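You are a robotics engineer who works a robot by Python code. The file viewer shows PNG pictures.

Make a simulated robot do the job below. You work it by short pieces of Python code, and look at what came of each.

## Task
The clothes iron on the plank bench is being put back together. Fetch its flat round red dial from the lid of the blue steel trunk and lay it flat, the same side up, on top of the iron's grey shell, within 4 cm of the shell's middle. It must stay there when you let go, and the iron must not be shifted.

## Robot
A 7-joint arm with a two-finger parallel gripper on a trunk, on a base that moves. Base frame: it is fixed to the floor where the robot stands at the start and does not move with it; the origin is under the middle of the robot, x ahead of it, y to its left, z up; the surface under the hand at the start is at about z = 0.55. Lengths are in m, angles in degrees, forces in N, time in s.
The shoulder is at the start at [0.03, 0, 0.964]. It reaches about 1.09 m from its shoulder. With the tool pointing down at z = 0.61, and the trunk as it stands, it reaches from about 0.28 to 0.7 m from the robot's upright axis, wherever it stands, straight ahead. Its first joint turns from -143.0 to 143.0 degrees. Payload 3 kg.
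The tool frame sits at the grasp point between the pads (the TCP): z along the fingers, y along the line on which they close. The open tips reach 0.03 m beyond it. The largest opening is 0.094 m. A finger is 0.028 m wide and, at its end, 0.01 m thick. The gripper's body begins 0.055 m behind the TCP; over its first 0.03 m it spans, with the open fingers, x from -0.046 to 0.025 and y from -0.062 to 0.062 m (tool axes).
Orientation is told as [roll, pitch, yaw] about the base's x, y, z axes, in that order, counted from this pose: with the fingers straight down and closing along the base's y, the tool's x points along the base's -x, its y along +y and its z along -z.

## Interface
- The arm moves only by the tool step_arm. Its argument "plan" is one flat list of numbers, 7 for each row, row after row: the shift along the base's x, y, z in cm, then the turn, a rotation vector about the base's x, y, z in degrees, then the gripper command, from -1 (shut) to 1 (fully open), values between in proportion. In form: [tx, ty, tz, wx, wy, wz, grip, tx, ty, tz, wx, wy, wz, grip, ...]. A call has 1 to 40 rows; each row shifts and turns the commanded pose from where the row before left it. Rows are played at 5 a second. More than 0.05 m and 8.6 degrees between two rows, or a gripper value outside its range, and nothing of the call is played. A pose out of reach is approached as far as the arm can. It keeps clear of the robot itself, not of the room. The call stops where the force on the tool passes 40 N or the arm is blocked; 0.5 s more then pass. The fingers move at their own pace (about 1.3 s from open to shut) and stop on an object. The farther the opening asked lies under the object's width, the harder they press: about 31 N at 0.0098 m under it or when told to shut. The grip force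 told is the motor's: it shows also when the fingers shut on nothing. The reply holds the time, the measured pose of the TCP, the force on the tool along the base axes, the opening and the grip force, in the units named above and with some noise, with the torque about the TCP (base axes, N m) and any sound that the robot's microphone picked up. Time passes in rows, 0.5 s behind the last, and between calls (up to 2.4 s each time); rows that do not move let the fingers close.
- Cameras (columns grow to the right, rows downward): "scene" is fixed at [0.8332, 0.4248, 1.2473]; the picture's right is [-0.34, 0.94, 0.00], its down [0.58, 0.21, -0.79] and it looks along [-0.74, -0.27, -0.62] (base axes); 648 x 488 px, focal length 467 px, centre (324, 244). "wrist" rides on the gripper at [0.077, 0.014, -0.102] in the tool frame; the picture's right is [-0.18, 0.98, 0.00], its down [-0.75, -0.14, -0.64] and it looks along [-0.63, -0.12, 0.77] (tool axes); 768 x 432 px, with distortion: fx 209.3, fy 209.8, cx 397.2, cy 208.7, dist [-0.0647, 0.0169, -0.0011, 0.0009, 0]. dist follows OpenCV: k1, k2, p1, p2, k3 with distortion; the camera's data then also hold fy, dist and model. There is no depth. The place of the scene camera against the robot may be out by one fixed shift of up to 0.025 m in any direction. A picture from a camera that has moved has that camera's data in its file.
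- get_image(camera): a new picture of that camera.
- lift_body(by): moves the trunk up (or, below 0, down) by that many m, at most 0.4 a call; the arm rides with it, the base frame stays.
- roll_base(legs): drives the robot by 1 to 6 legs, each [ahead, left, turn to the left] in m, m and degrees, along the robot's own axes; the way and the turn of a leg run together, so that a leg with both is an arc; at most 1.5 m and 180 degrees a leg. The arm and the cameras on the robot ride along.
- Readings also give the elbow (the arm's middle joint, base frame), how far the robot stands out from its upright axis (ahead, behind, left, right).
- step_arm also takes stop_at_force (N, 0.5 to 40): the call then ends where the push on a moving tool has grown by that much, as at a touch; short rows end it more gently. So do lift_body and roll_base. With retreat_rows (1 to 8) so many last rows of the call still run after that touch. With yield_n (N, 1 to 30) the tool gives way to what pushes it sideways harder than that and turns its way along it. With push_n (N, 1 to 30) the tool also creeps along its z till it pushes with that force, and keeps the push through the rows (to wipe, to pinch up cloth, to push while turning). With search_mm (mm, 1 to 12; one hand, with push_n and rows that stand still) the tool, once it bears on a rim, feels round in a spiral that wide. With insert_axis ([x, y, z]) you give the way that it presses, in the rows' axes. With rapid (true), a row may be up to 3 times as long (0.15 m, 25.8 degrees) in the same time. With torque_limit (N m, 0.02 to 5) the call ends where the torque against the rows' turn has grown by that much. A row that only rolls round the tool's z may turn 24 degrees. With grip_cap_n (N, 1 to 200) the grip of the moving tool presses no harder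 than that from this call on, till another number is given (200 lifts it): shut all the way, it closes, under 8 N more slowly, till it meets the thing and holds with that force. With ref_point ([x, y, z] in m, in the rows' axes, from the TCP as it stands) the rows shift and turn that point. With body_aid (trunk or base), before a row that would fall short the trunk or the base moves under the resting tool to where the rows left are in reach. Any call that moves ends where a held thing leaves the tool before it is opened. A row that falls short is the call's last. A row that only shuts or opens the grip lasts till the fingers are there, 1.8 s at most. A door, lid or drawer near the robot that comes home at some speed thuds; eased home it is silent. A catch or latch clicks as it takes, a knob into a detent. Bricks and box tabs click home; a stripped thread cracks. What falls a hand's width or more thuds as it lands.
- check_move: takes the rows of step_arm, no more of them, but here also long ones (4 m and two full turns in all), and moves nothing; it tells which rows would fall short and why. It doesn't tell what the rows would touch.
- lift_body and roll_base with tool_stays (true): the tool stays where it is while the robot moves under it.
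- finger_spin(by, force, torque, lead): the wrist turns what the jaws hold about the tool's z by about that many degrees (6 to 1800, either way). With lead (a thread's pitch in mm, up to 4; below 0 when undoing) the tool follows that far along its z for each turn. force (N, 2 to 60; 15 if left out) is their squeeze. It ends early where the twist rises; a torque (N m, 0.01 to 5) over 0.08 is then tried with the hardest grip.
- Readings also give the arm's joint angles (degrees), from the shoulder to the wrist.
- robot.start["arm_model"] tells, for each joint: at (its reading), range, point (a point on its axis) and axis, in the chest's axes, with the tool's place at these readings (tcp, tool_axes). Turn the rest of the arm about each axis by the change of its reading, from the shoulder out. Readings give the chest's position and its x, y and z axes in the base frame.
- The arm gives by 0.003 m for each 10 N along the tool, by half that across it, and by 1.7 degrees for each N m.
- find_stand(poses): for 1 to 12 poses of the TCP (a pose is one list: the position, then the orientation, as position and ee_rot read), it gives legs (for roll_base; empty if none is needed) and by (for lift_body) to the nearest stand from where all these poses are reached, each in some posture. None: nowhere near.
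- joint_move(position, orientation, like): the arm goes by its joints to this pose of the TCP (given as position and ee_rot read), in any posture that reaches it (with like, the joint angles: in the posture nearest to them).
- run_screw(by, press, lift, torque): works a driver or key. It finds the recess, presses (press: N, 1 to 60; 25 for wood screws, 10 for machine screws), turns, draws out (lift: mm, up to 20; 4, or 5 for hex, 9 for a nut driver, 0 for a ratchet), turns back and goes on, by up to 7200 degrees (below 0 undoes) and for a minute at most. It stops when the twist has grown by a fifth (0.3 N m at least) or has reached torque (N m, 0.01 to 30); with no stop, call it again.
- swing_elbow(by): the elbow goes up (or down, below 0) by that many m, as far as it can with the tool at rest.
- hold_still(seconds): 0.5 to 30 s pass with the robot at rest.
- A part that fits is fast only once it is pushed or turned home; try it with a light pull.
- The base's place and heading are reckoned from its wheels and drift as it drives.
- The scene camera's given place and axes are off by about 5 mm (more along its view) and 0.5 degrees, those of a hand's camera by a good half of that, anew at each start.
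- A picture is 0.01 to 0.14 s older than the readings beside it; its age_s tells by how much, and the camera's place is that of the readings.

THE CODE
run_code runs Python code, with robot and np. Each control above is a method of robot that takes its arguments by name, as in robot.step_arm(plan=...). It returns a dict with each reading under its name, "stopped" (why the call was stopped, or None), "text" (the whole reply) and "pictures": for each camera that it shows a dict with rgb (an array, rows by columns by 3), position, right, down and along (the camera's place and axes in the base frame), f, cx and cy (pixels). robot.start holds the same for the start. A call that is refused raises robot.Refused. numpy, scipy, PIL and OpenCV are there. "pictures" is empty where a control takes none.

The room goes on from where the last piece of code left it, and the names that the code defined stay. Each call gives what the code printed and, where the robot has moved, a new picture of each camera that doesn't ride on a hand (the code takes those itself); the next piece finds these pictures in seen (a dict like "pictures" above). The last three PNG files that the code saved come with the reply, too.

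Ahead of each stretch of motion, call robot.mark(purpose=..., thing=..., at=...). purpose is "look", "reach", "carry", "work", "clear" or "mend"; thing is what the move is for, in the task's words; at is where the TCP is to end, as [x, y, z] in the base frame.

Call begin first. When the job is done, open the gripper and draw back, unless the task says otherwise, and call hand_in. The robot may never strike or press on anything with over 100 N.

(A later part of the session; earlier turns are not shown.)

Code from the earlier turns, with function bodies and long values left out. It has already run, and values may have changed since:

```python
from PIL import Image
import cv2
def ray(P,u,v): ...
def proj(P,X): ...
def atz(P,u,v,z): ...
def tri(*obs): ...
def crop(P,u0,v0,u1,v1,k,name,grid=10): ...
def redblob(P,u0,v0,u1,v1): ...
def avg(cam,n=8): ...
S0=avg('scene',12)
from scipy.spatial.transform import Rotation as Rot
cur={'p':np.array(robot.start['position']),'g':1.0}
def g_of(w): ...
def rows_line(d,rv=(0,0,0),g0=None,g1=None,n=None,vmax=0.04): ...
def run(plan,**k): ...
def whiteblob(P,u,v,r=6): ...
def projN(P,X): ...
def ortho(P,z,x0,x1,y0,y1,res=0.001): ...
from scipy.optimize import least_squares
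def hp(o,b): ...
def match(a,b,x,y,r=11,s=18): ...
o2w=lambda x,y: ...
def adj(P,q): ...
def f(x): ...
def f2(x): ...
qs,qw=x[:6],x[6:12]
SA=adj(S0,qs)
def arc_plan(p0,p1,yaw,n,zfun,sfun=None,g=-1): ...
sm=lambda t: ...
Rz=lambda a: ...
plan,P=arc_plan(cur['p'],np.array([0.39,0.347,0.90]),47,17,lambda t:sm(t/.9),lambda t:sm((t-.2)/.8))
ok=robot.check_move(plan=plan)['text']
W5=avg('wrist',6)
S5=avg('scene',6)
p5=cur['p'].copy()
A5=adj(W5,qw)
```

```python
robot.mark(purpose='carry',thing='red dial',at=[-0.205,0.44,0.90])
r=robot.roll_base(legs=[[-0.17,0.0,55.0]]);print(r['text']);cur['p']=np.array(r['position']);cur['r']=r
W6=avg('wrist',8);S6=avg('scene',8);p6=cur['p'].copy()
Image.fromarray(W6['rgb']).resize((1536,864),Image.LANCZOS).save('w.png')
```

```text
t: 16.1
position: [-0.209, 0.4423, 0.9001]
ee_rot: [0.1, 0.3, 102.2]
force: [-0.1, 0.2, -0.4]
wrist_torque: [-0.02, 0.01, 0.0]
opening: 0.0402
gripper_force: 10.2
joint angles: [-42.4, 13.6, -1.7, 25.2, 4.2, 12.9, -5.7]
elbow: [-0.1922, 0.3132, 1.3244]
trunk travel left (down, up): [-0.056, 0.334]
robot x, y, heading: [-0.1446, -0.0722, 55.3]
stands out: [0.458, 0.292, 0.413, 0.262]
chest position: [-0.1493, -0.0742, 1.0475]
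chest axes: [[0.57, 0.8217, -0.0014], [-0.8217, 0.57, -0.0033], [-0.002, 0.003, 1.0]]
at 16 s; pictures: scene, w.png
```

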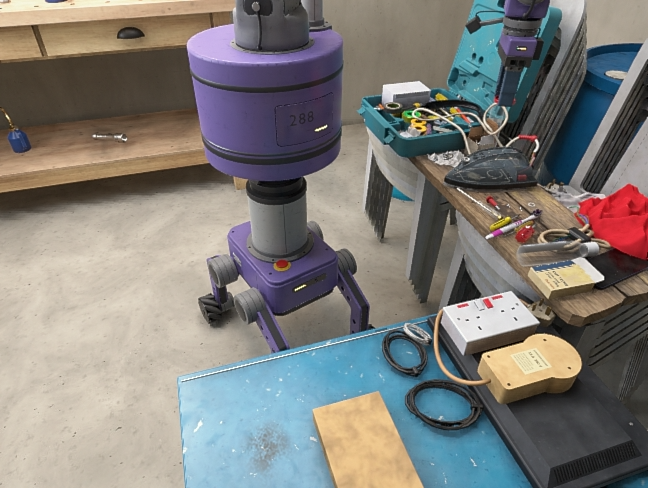

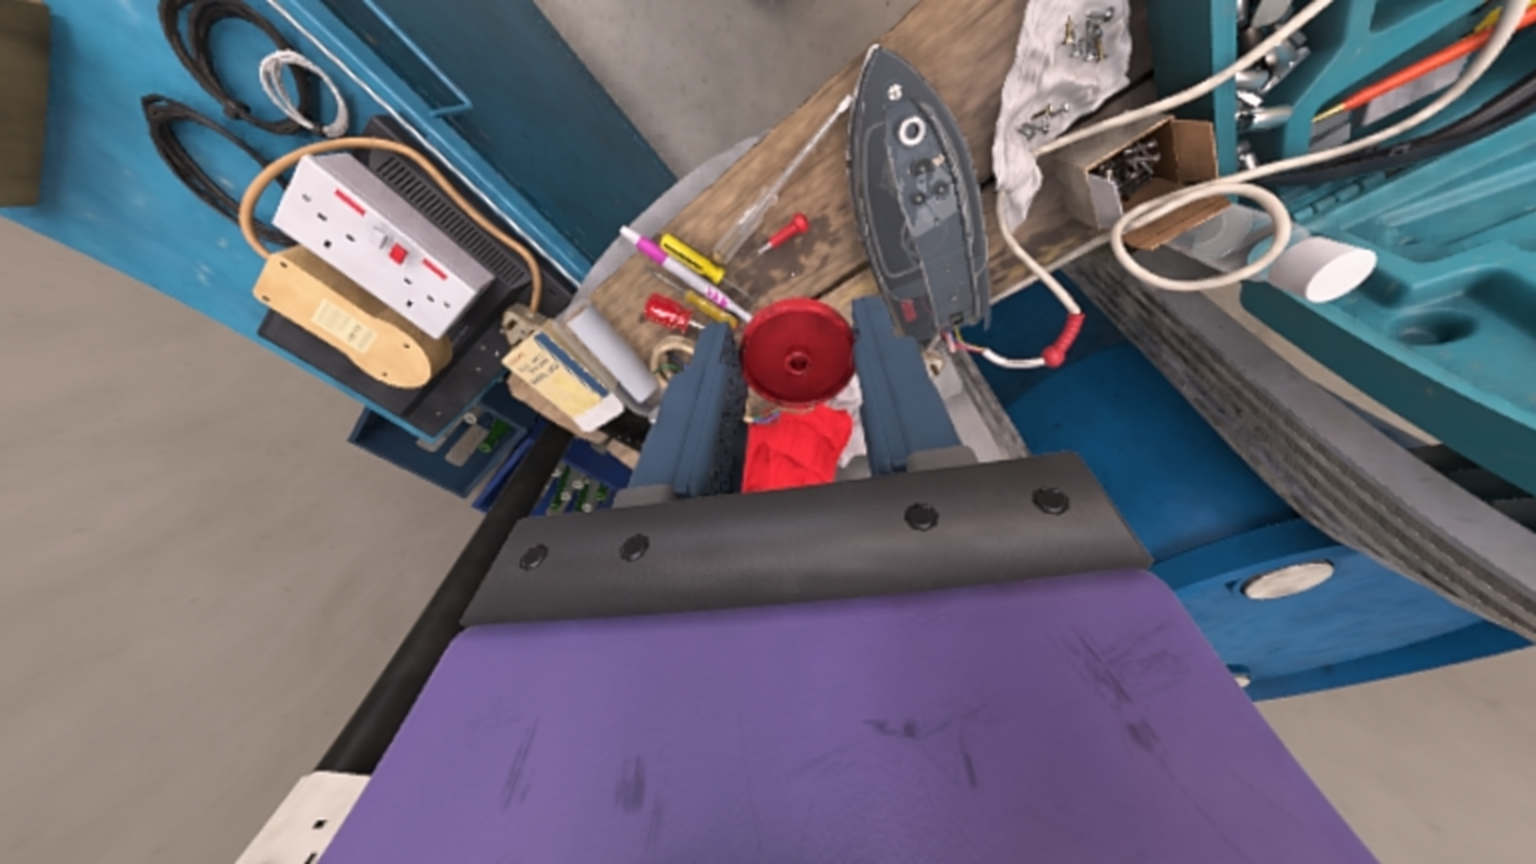

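```python
crop(W6,405,10,555,195,7,'a.png');crop(S6,430,70,560,200,9,'b.png')
A6=adj(W6,qw)
for nm,a,b in (('ring',(465.5,158.3),(455.5,65)),('tip',(444.5,177),(438,22)),('redwin',(521.5,177),(454,154)),('sleeve',(534.5,137),(526.5,177.5)),('sleeve2',(518.5,136),(538,158)),('cap',(501,91.5),(670,137)),('pen',(486,237),(311,114.5)),('redknob',(489,198.5),(400,111))):
    print(nm,tri((SA,*a),(A6,*b)))
```

```text
ring (array([-0.283 ,  0.3895,  0.684 ]), [0.003512322296463269, 0.0035123222964631557])
tip (array([-0.2617,  0.347 ,  0.6347]), [0.005180478721863242, 0.005180478721863376])
redwin (array([-0.3203,  0.533 ,  0.6375]), [0.0033523803840120937, 0.0033523803840122394])
sleeve (array([-0.4404,  0.5466,  0.6943]), [0.004991142620699286, 0.004991142620699382])
sleeve2 (array([-0.4459,  0.5091,  0.6901]), [0.0029481767582948096, 0.0029481767582948386])
cap (array([-0.5285,  0.4394,  0.7731]), [0.004055469006312376, 0.004055469006312377])
pen (array([-0.0603,  0.4731,  0.6177]), [0.0018321793269074414, 0.0018321793269072077])
redknob (array([-0.2164,  0.4648,  0.6213]), [0.0034641550519443074, 0.003464155051944593])
at 16 s; pictures: a.png, b.png
```

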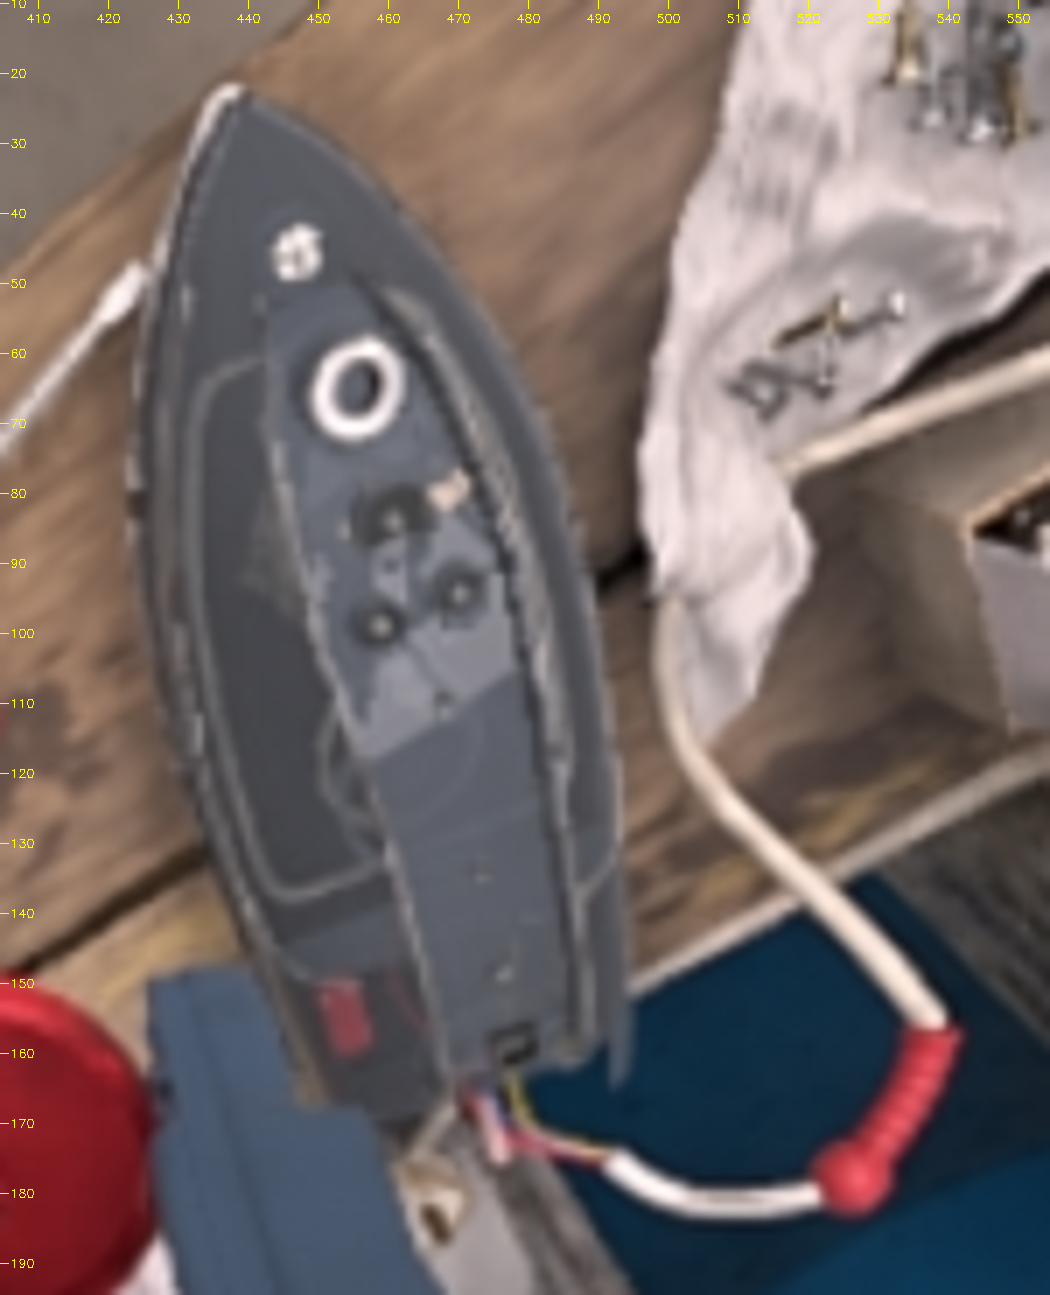

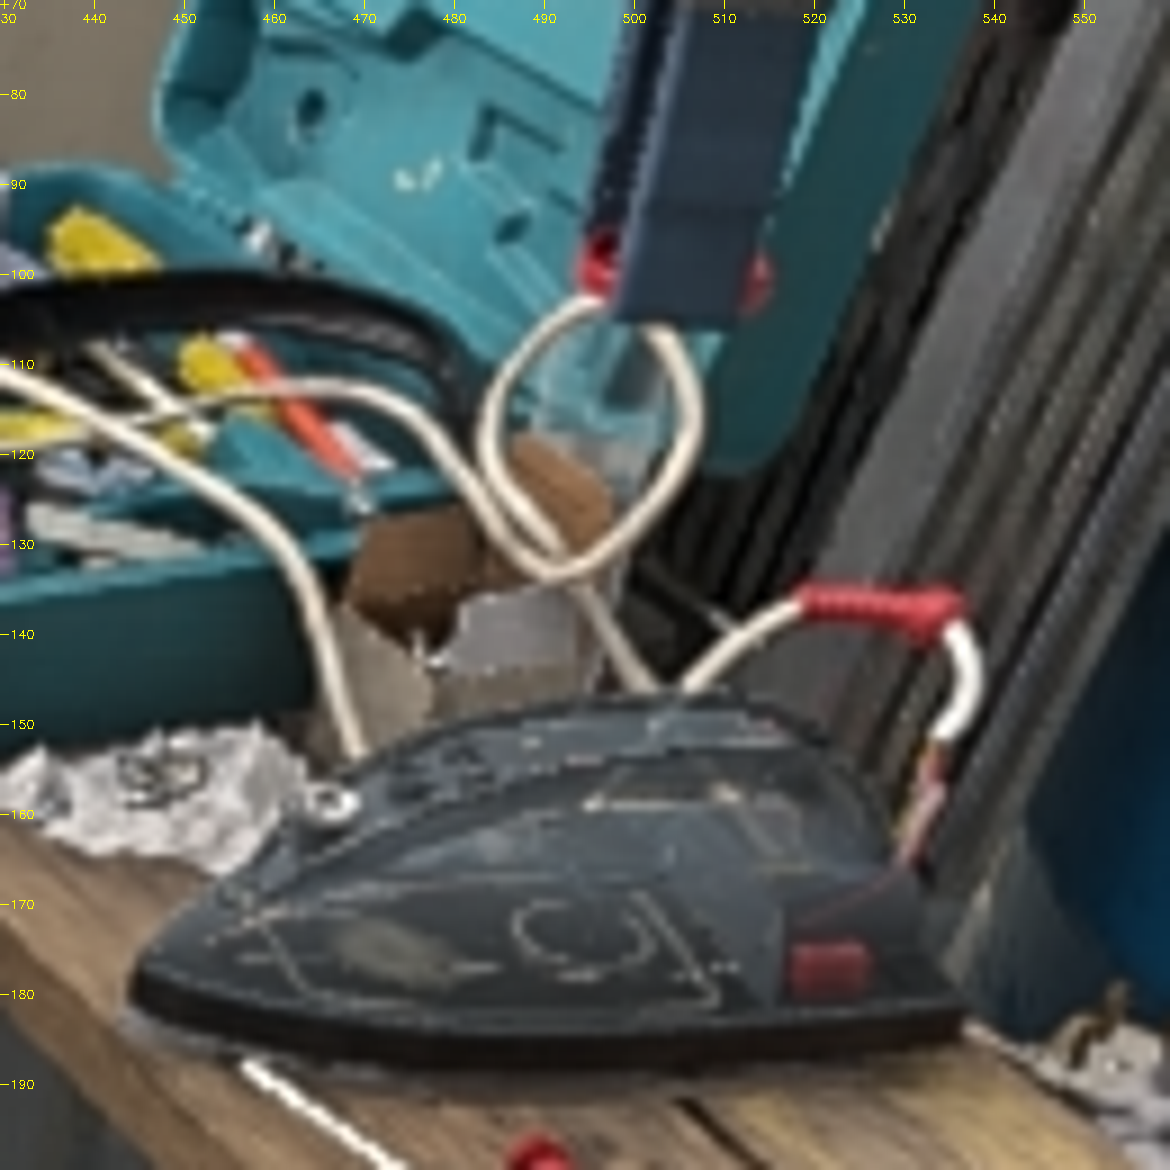

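```python
corr=[((465.5,158.3),(455.5,65)),((444.5,177),(439.5,23.5)),((521.5,177),(453.7,155)),((534,137),(526.3,178)),((518.5,136),(538,157)),((501,91.5),(670,137)),((486,237),(311,114.5)),((489,198.5),(400,111)),((456.5,187.7),(424.5,47.5)),((465,341),(136,111)),((539.5,322),(218.5,169)),((511,291),(247,138)),((442,307),(151,77)),((551,290.5),(251,180))]
def shiftS(P,q):
    Q=dict(P);R=Rot.from_rotvec(q[3:6]).as_matrix();c=np.array([-0.145,-0.072,0.7])
    Q['position']=c+R@(P['position']-c)+q[:3]
    for k in ('right','down','along'):Q[k]=R@P[k]
    return Q
def f3(q):
    Q=shiftS(SA,q);r=[q/np.array([.008,.008,.004,.004,.004,.01])]
    for a,b in corr:
        X,_=tri((Q,*a),(A6,*b));r+=[(projN(Q,X)[0]-a)/.7,(projN(A6,X)[0]-b)/.7]
    r.append((projN(Q,p6+[0,0,-.0275])[0]-[504.5,100.5])/.7)
    return np.concatenate(r)
s3=least_squares(f3,np.zeros(6),loss='soft_l1');print(s3.x,s3.fun.round(1))
SB=shiftS(SA,s3.x)
for a,b in corr[:6]:print(tri((SB,*a),(A6,*b)))
def dens(c,n=400):
    c=np.array(c,float);s=np.r_[0,np.cumsum(np.linalg.norm(np.diff(c,axis=0),axis=1))];t=np.linspace(0,s[-1],n)
    return np.c_[np.interp(t,s,c[:,0]),np.interp(t,s,c[:,1])]
nearW=dens([(442,54),(443,68),(445.5,82),(449,98),(454,112),(459,127),(463,142),(466,155),(468,164)])
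farW=dens([(457,51),(466,62),(472,76),(477,92),(481,110),(484,128),(486.5,145),(487.5,158)])
tip=tri((SB,*corr[1][0]),(A6,*corr[1][1]))[0]
ax=np.array([np.cos(np.radians(116)),np.sin(np.radians(116)),0]);ay=np.array([-ax[1],ax[0],0])
for nm,cs,cw in (('near',[(460,168),(470,162.5),(480,158),(490,155),(500,153.3),(510,152.5),(517,153)],nearW),('far',[(470,155),(475,152.3),(485,149.3),(495,147.9),(505,147.2),(512,147.4),(520,151)],farW)):
    for a in cs:
        b=min(cw,key=lambda b:tri((SB,*a),(A6,*b))[1][0]);X=tri((SB,*a),(A6,*b))[0]
        print(nm,a,b.round(1),X,round((X-tip)@ax,4),round((X-tip)@ay,4))
```

```text
[-0.0037 -0.0072  0.0025 -0.0034  0.0004  0.0154] [-0.5 -0.9  0.6 -0.9  0.1  1.5  0.4  0.   0.1 -0.8 -0.  -0.  -0.   0.
  0.4 -0.1 -0.1 -0.6 -0.5  0.3  0.1  0.8 -0.   0.   0.   0.1  0.  -0.
  0.  -0.1  0.3 -0.  -0.1 -0.3 -0.1  0.   0.   0.2 -2.3 -0.3 -0.2  4.6
  1.1  0.1 -0.8 -1.1 -0.7  0.1  0.2  0.5 -5.3  0.3  1.6  5.   0.1  0.
 -0.1 -0.1 -0.3  0.1  0.1  0.2  1.4 -0.8]
(array([-0.2807,  0.3848,  0.6921]), [0.0006194686510287221, 0.0006194686510288047])
(array([-0.2629,  0.3437,  0.6407]), [3.379753965753389e-05, 3.379753965747505e-05])
(array([-0.3151,  0.5248,  0.6497]), [0.0007383622030460565, 0.0007383622030461553])
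(array([-0.4271,  0.5345,  0.7087]), [0.0009057906147513618, 0.0009057906147516935])
(array([-0.4334,  0.4982,  0.7032]), [7.250968929453709e-05, 7.250968929439619e-05])
(array([-0.5024,  0.43  ,  0.7891]), [7.096064087072e-05, 7.096064087080243e-05])
near (460, 168) [442.1  54.9] [-0.2662  0.3765  0.671 ] 0.031 -0.0114
near (470, 162.5) [444.2  74.9] [-0.2692  0.3971  0.6886] 0.0508 -0.0178
near (480, 158) [448.3  94.7] [-0.2755  0.4176  0.7016] 0.072 -0.0211
near (490, 155) [454.4 113.3] [-0.2862  0.4386  0.7082] 0.0955 -0.0207
near (500, 153.3) [460.  130.6] [-0.2976  0.4603  0.7112] 0.1201 -0.0199
near (510, 152.5) [464.  146.5] [-0.3083  0.4826  0.7123] 0.1448 -0.0201
near (517, 153) [466.3 156.5] [-0.3161  0.4989  0.7102] 0.1629 -0.0202
far (470, 155) [470.5  72.4] [-0.3012  0.3923  0.6926] 0.0605 0.0131
far (475, 152.3) [474.   82.5] [-0.3063  0.4026  0.6994] 0.072 0.0132
far (485, 149.3) [479.3 102.5] [-0.3167  0.4242  0.7065] 0.096 0.0131
far (495, 147.9) [482.9 121.2] [-0.3268  0.4466  0.7096] 0.1205 0.0123
far (505, 147.2) [485.5 138. ] [-0.3367  0.4693  0.7108] 0.1453 0.0113
far (512, 147.4) [486.8 148.7] [-0.3439  0.4856  0.7098] 0.1631 0.0106
far (520, 151) [487.5 158. ] [-0.3555  0.5064  0.6981] 0.1869 0.0119
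at 16 s; pictures: none, as the robot has not moved
```

```python
robot.mark(purpose='carry',thing='red dial',at=[-0.317,0.464,0.741])
plan=rows_line(np.array([-0.316,0.462,0.825])-cur['p'],rv=[0,0,13.5],n=7)
ok=robot.check_move(plan=plan+[0,0,-10,0,0,0,-1])['text'];print(ok);assert ok.startswith('every')
r=run(plan)
W7=avg('wrist',10);S7=avg('scene',10);p7=cur['p'].copy();A7=adj(W7,qw)
Image.fromarray(W7['rgb']).resize((1536,864),Image.LANCZOS).save('w.png')
crop(W7,330,0,490,170,7,'a.png');crop(S7,430,90,560,200,9,'b.png')
```

```text
every row is in reach
t: 18.1
position: [-0.316, 0.4625, 0.8246]
ee_rot: [0.0, 0.3, 115.5]
force: [0.7, 0.6, 0.3]
wrist_torque: [0.01, -0.02, -0.01]
opening: 0.0402
gripper_force: 9.6
joint angles: [-51.7, 18.4, -3.2, 21.9, 6.0, 12.5, -8.2]
elbow: [-0.2761, 0.3451, 1.2529]
joints allow a turn about the tool's z of: [190.0, -170.0]
trunk travel left (down, up): [-0.056, 0.334]
robot x, y, heading: [-0.1446, -0.0721, 55.2]
stands out: [0.412, 0.292, 0.513, 0.262]
chest position: [-0.1488, -0.0728, 1.0481]
chest axes: [[0.5702, 0.8215, -0.0017], [-0.8215, 0.5702, -0.0038], [-0.0022, 0.0035, 1.0]]
at 18 s; pictures: scene, w.png, a.png, b.png
```

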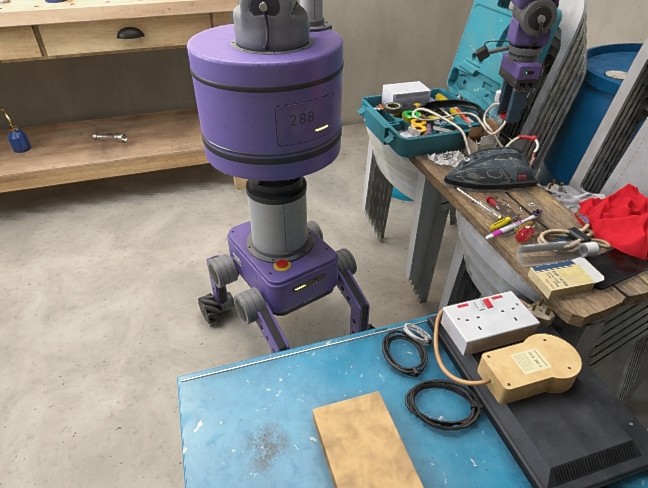

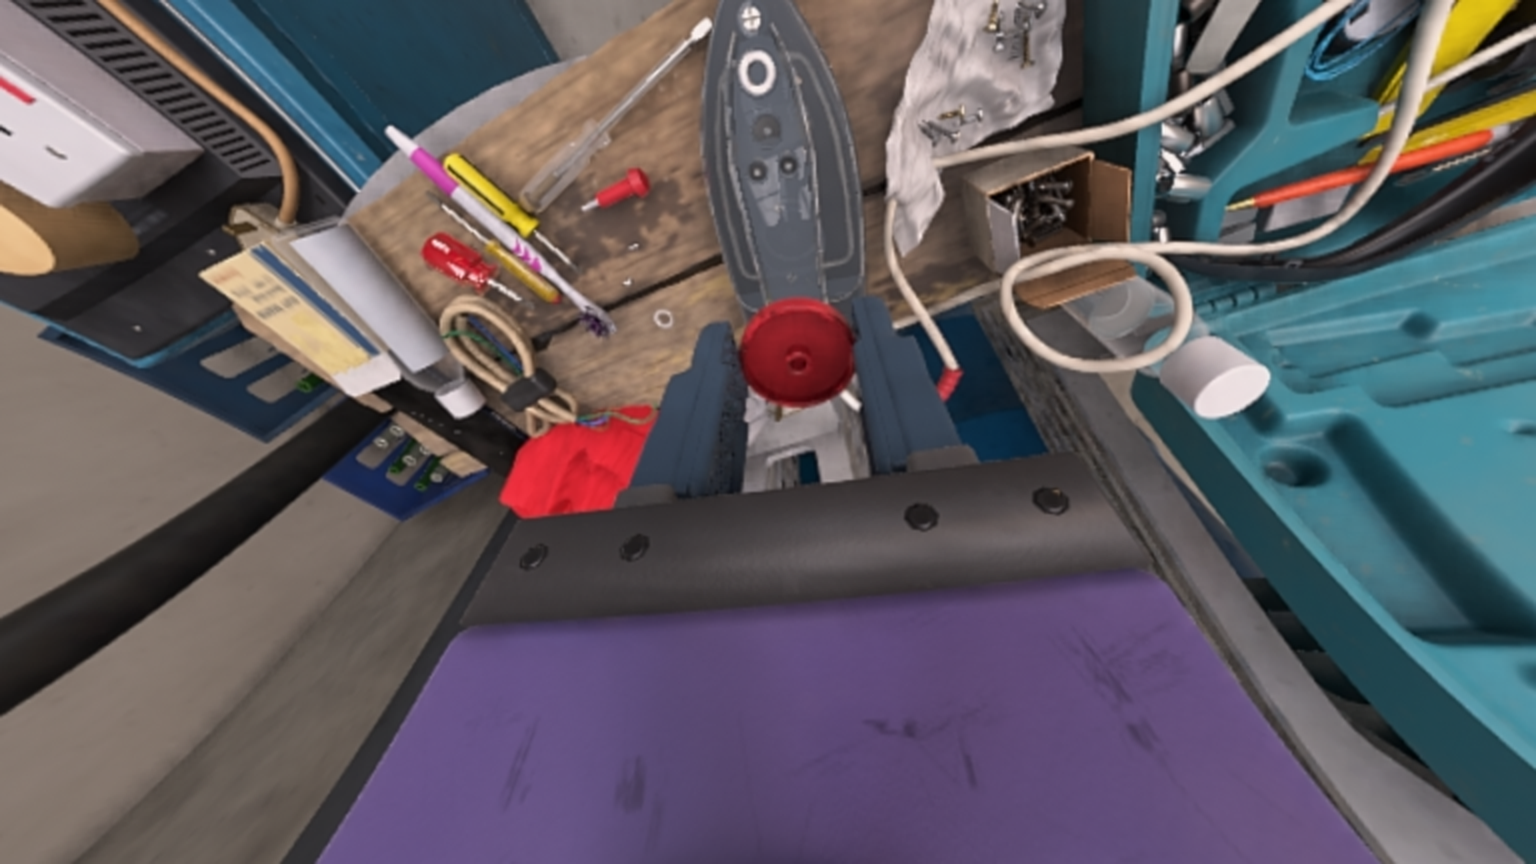

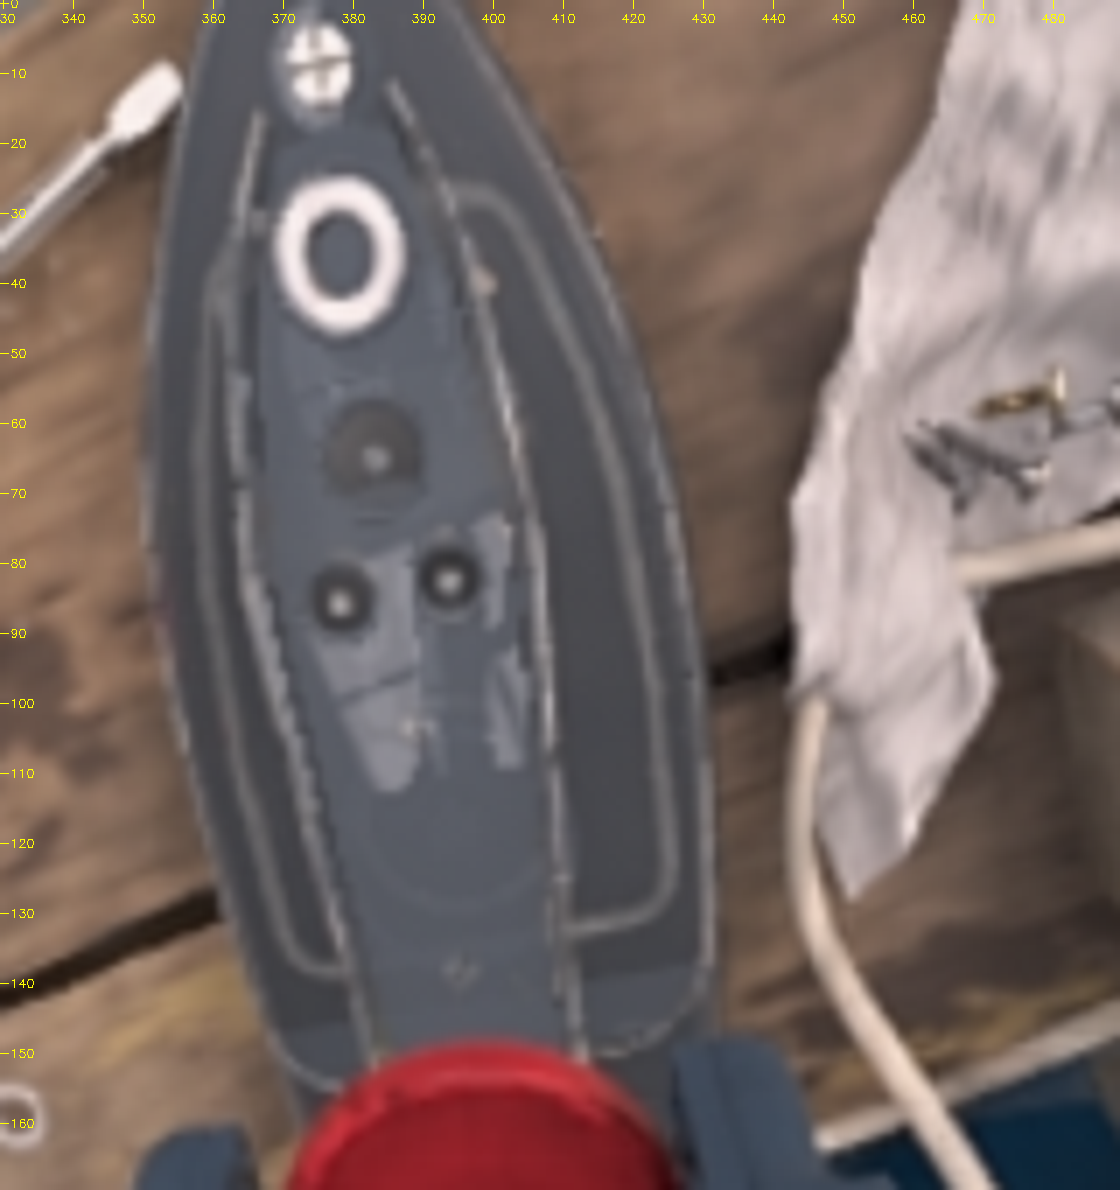

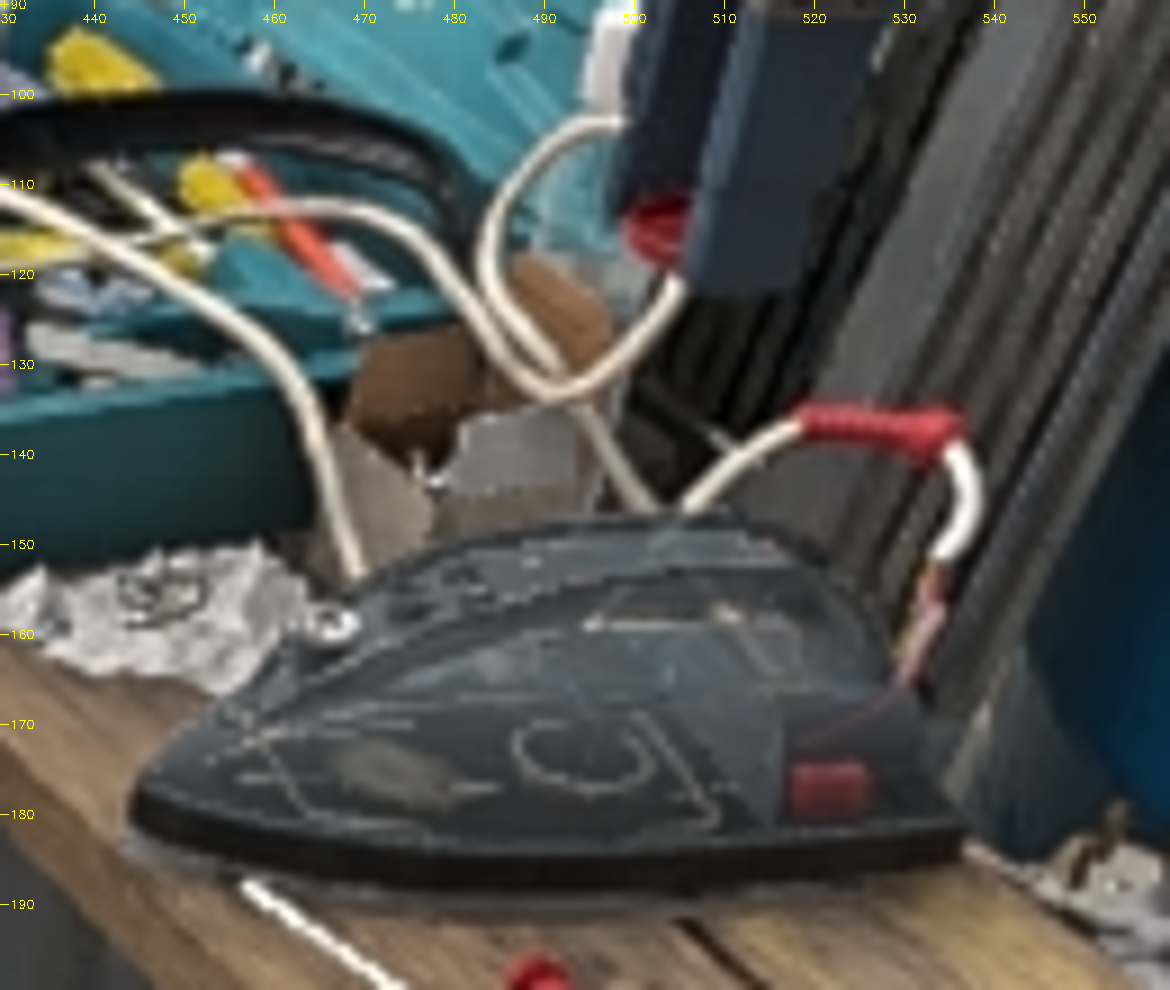

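```python
F={'screw':((447,45.5),(375.2,8.7)),'ring':((455.5,65),(377.8,36)),'b1':((460.7,84),(383.2,64.8)),'b2':((458.8,98.8),(378.2,85.7)),'b3':((470,94.3),(393.7,82.4)),'m1':((468,110.5),(389,103.5)),'m2':((473.5,134.3),(395.3,138.2)),'sd':((424.5,47.5),(354.3,10)),'pen':((311,114.5),(194,64.5)),'knob':((400,111),(318,90))}
for k,(a,b) in F.items():
    X,e=tri((A6,*a),(A7,*b));print(k,X,round(e[0],4),round((X-tip)@ax,4),round((X-tip)@ay,4),projN(SB,X)[0].round(1))
near7=[(365.5,20),(364,40),(365,60),(366,80),(370,100),(375.5,120),(379,135),(382,148)]
far7=[(386,12),(394,28),(400,48),(405,72),(408,100),(409.5,120),(410.5,135),(412,148)]
for nm,cs,cw in (('near',near7,nearW),('far',far7,farW)):
    for a in cs:
        b=min(cw,key=lambda b:tri((A7,*a),(A6,*b))[1][0]);X=tri((A7,*a),(A6,*b))[0]
        print(nm,a,b.round(1),X,round((X-tip)@ax,4),round((X-tip)@ay,4),projN(SB,X)[0].round(1))
def orth2(P,z,res=0.0003,s0=-.01,s1=.25,w=.06):
    s=np.arange(s0,s1,res);t=np.arange(-w,w,res);Sg,Tg=np.meshgrid(s,t,indexing='ij')
    X=tip*[1,1,0]+Sg[...,None]*ax+Tg[...,None]*ay+[0,0,z]
    uv=projN(P,X).reshape(*Sg.shape,2).astype(np.float32)
    a=cv2.remap(P['rgb'],uv[...,0],uv[...,1],cv2.INTER_CUBIC)
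    a=np.clip((a.astype(float)-40)*2.2,0,255).astype(np.uint8)
    for v in np.arange(0,.25,.02): y=int((v-s0)/res);cv2.line(a,(0,y),(10,y),(255,0,0));cv2.putText(a,'%d'%round(v*1000),(12,y+4),0,.4,(255,0,0))
    for v in np.arange(-.05,.051,.01): x=int((v+w)/res);cv2.line(a,(x,0),(x,10),(255,0,0));cv2.putText(a,'%d'%round(v*1000),(x-8,22),0,.35,(255,0,0))
    return a
Image.fromarray(np.hstack([orth2(P,.705) for P in (A6,A7,SB)])).save('a.png')
```

```text
screw [-0.2721  0.3679  0.6628] 0.0014 0.0259 -0.0023 [456.3 169.3]
ring [-0.2806  0.3869  0.6913] 0.0015 0.0466 -0.003 [466.6 158.8]
b1 [-0.2901  0.4065  0.6973] 0.0012 0.0684 -0.0031 [475.7 156.2]
b2 [-0.2895  0.4229  0.7041] 0.0014 0.0829 -0.0109 [483.1 154.9]
b3 [-0.3027  0.4167  0.7045] 0.0013 0.0831 0.0037 [481.1 152. ]
m1 [-0.3025  0.4343  0.7114] 0.0008 0.0989 -0.0041 [489.1 150.6]
m2 [-0.3163  0.4637  0.7157] 0.0007 0.1313 -0.0046 [502.5 148.5]
sd [-0.2473  0.3721  0.6254] 0.0014 0.0188 -0.0265 [453.9 187.3]
pen [-0.063   0.4695  0.6248] 0.0003 0.0255 -0.2348 [486.5 237.4]
knob [-0.2156  0.4587  0.6341] 0.0008 0.0827 -0.0929 [489.1 197.3]
near (365.5, 20) [442.3  58.3] [-0.2661  0.38    0.6762] 0.0341 -0.013 [461.8 166.4]
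near (364, 40) [443.7  72.1] [-0.2685  0.3943  0.686 ] 0.048 -0.0171 [468.6 163.4]
near (365, 60) [446.3  85.5] [-0.2728  0.4085  0.6933] 0.0626 -0.0195 [475.4 160.9]
near (366, 80) [449.5  99.3] [-0.2775  0.4227  0.7039] 0.0774 -0.0215 [482.4 157.1]
near (370, 100) [454.1 112.4] [-0.2847  0.4367  0.7116] 0.0931 -0.0212 [489.4 153.9]
near (375.5, 120) [458.5 125.4] [-0.2933  0.4526  0.7136] 0.1112 -0.0204 [496.7 152.7]
near (379, 135) [461.3 135.5] [-0.2997  0.4657  0.7151] 0.1258 -0.0204 [502.7 151.9]
near (382, 148) [463.5 144.3] [-0.3056  0.4781  0.7156] 0.1396 -0.0205 [508.3 151.4]
far (386, 12) [457.  51.] [-0.2827  0.3708  0.6803] 0.0331 0.006 [459.3 161.3]
far (394, 28) [463.3  58.7] [-0.2924  0.379   0.6795] 0.0447 0.011 [463.1 160.4]
far (400, 48) [470.1  71.6] [-0.3014  0.3918  0.6897] 0.0601 0.0135 [469.6 156. ]
far (405, 72) [475.5  87.1] [-0.3107  0.4082  0.6958] 0.0789 0.0147 [477.2 153.2]
far (408, 100) [480.1 106.1] [-0.3195  0.4288  0.7052] 0.1013 0.0136 [486.9 149.6]
far (409.5, 120) [482.7 120.1] [-0.3256  0.4448  0.7108] 0.1184 0.012 [494.4 147.5]
far (410.5, 135) [484.4 130.7] [-0.3304  0.4577  0.7147] 0.1321 0.0107 [500.3 146.1]
far (412, 148) [485.8 139.9] [-0.3361  0.4704  0.7149] 0.146 0.0102 [505.8 145.9]
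at 18 s; pictures: a.png
```

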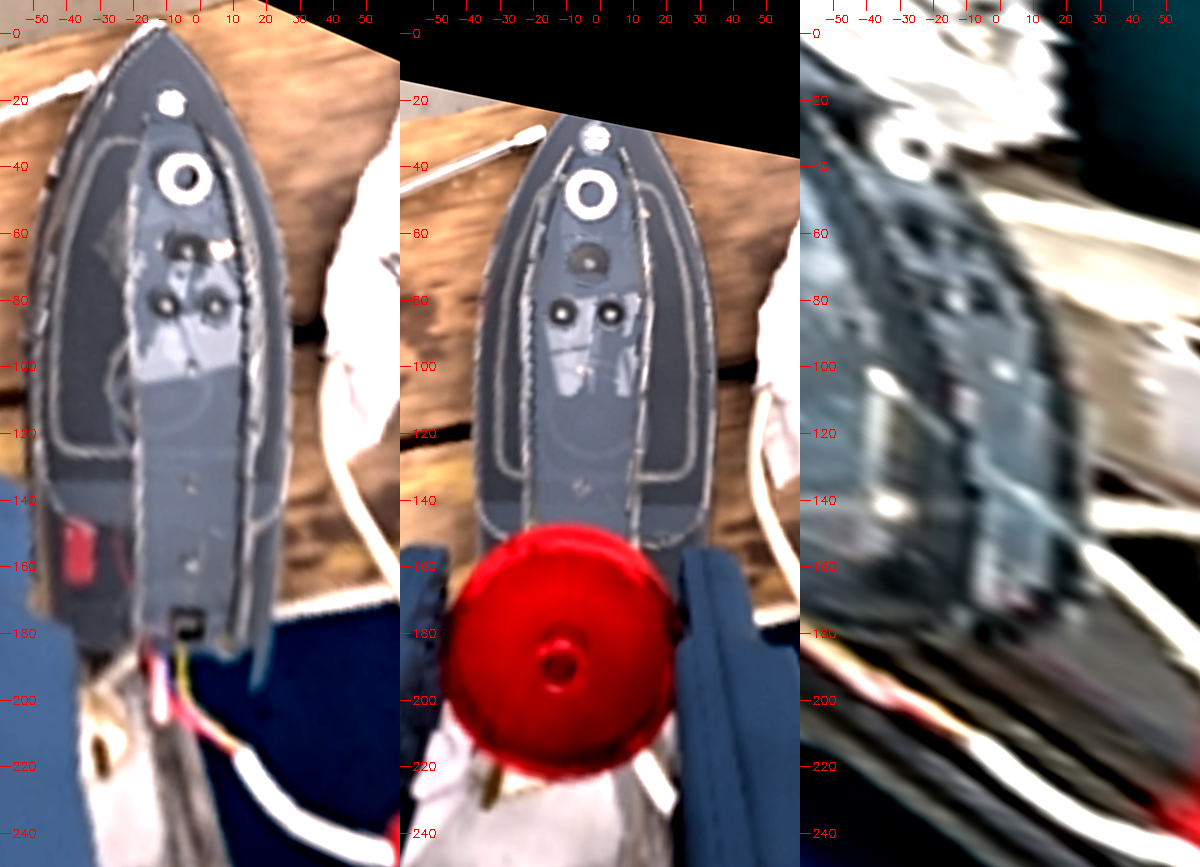

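```python
rear=atz(SB,537,181.5,0.640);print('rear corner',rear,(rear-tip)@ax,(rear-tip)@ay)
hub=atz(A7,398.5,181.5,p7[2]-0.0235);dc=atz(A7,399,176.5,p7[2]-0.028);print('dial offset',hub-p7,dc-p7)
off=((hub+dc)/2-p7)*[1,1,0]
spot=tip*[1,1,0]+0.127*ax-0.0042*ay
T=spot-off+[0,0,0.756];print(spot,T)
assert np.linalg.norm(off)<.006
robot.mark(purpose='carry',thing='red dial',at=[float(T[0]),float(T[1]),0.744])
r=run(rows_line(T-cur['p'],n=6))
W8=avg('wrist',10);S8=avg('scene',10);p8=cur['p'].copy();A8=adj(W8,qw)
crop(W8,300,0,500,230,5,'a.png');crop(S8,430,110,560,200,9,'b.png')
Image.fromarray(np.hstack([orth2(P,.713) for P in (A6,A7,A8)]+[orth2(A8,p8[2]-.028)])).save('c.png')
```

```text
rear corner [-0.3233  0.5628  0.64  ] 0.22343803751746338 -0.041756726997339476
dial offset [-0.0019 -0.0014 -0.0235] [-0.0019 -0.0027 -0.028 ]
[-0.3148  0.4597  0.    ] [-0.3129  0.4617  0.756 ]
t: 19.8
position: [-0.3124, 0.4595, 0.7559]
ee_rot: [0.0, 0.4, 115.5]
force: [0.8, -0.6, 0.2]
wrist_torque: [-0.01, 0.03, 0.02]
opening: 0.0402
gripper_force: 9.8
joint angles: [-51.1, 21.3, -3.4, 21.4, 5.9, 10.2, -8.2]
elbow: [-0.2804, 0.3637, 1.1966]
joints allow a turn about the tool's z of: [180.0, -170.0]
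trunk travel left (down, up): [-0.056, 0.334]
robot x, y, heading: [-0.1446, -0.0721, 55.2]
stands out: [0.411, 0.292, 0.509, 0.262]
chest position: [-0.1488, -0.0728, 1.0481]
chest axes: [[0.5702, 0.8215, -0.0017], [-0.8215, 0.5702, -0.0038], [-0.0022, 0.0035, 1.0]]
at 20 s; pictures: scene, a.png, b.png, c.png
```

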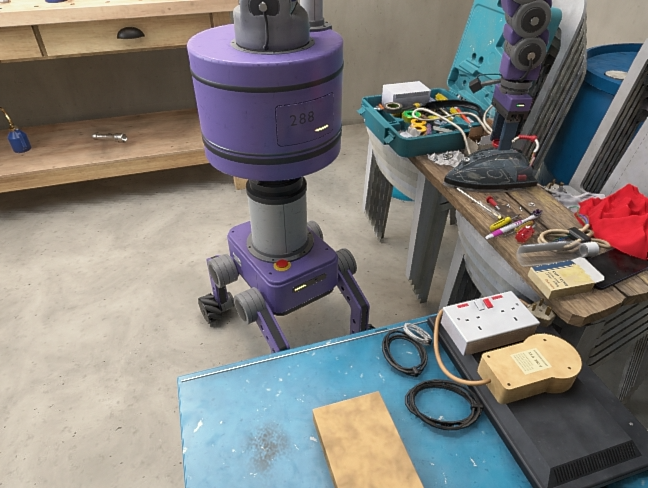

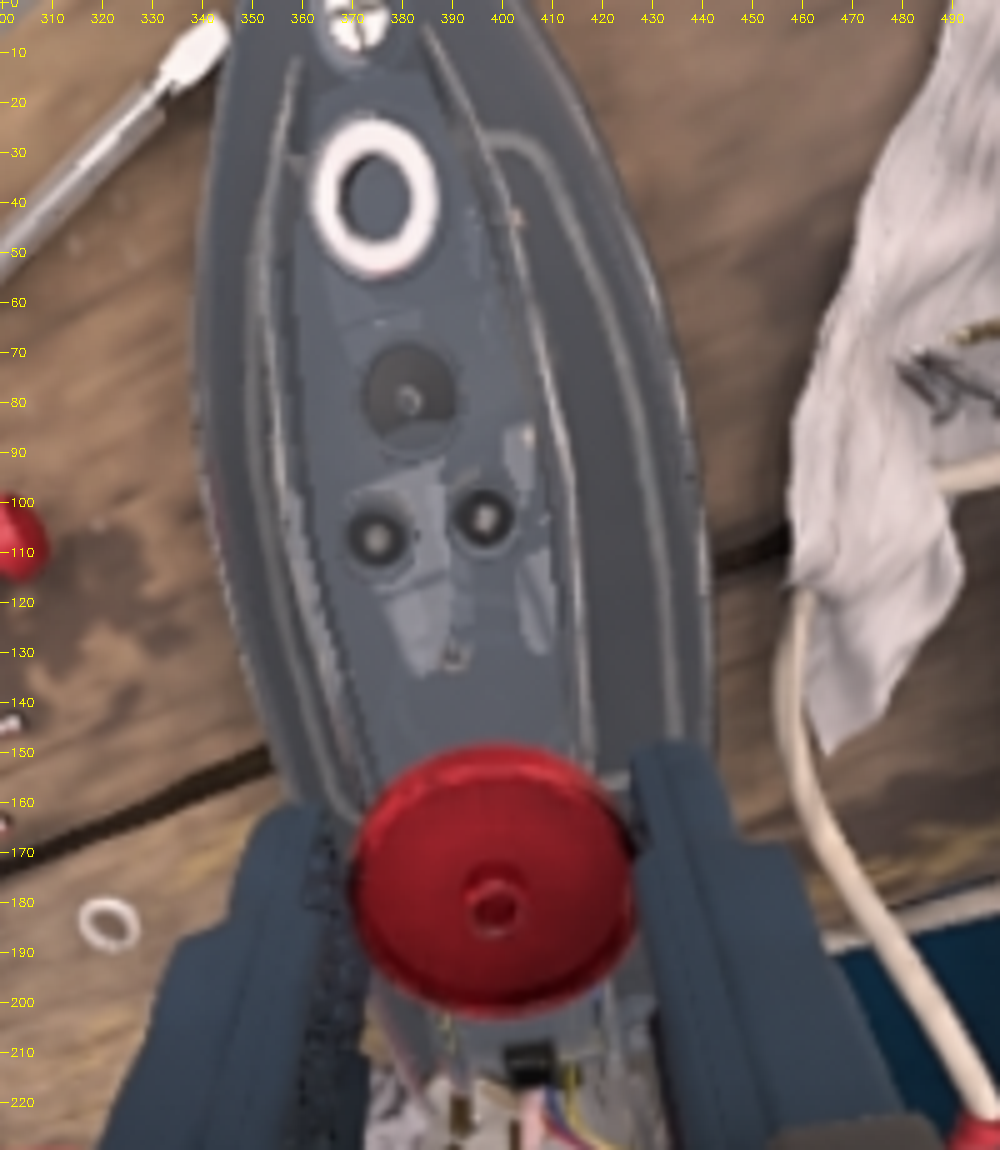

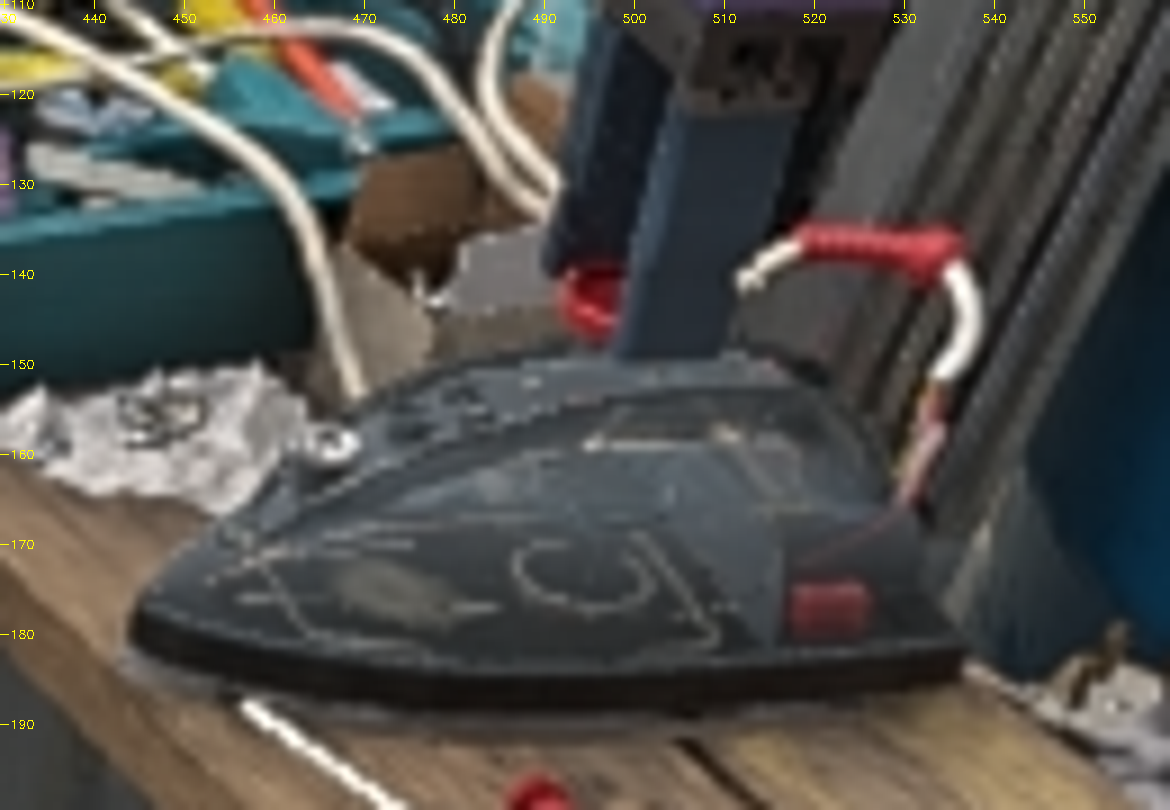

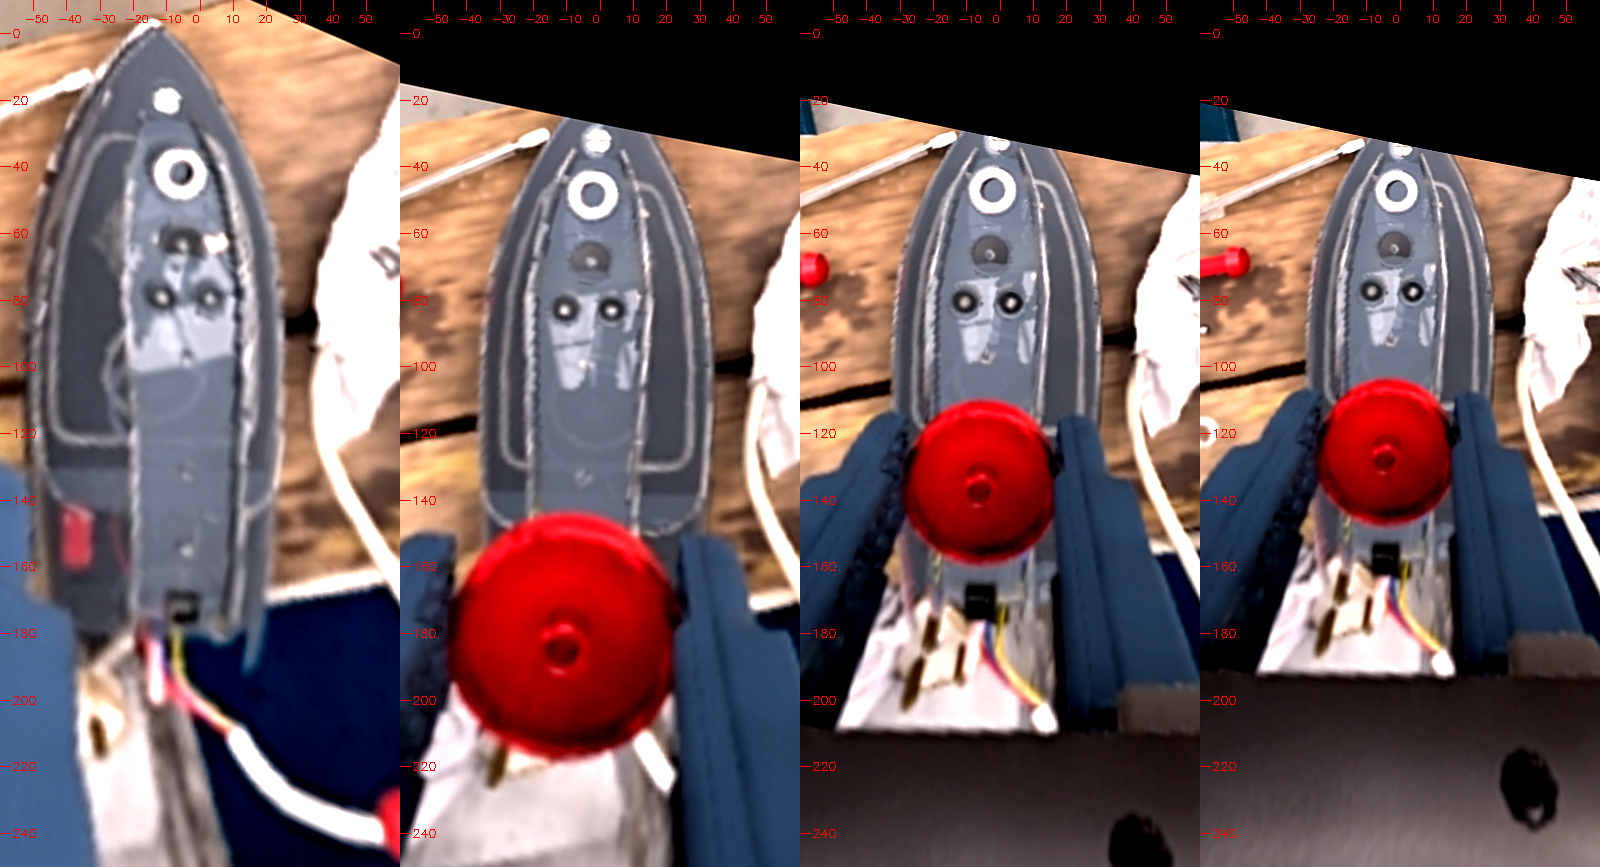

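```python
plan=[]
for i in range(3): plan+=[float(ax[0]*0.08),float(ax[1]*0.08),-0.22,0,0,0,-1]
plan+=[0,0,-0.1,0,0,0,-1]*16
r=run(plan,stop_at_force=1.5)
W9=avg('wrist',10);S9=avg('scene',10);p9=cur['p'].copy();A9=adj(W9,qw)
crop(W9,300,0,500,240,5,'a.png');crop(S9,430,110,560,200,9,'b.png')
Image.fromarray(np.hstack([orth2(P,p9[2]-.03) for P in (A6,A7,A8,A9)])).save('c.png')
```

```text
t: 22.5
position: [-0.3135, 0.4624, 0.7441]
ee_rot: [0.0, 0.4, 115.5]
force: [-0.4, -0.1, -0.1]
wrist_torque: [-0.02, 0.01, 0.0]
opening: 0.0402
gripper_force: 10.1
joint angles: [-50.9, 21.9, -3.6, 21.1, 5.9, 10.0, -8.0]
elbow: [-0.2806, 0.3662, 1.1863]
joints allow a turn about the tool's z of: [180.0, -170.0]
trunk travel left (down, up): [-0.056, 0.334]
robot x, y, heading: [-0.1446, -0.0721, 55.2]
stands out: [0.413, 0.292, 0.51, 0.262]
chest position: [-0.1488, -0.0727, 1.048]
chest axes: [[0.5702, 0.8215, -0.0018], [-0.8215, 0.5702, -0.0038], [-0.0021, 0.0036, 1.0]]
stopped in row 11: the force on the tool changed by as much as was asked; the commanded pose now lies on the row's line, as far along as the tool got
at 23 s; pictures: scene, a.png, b.png, c.png
```

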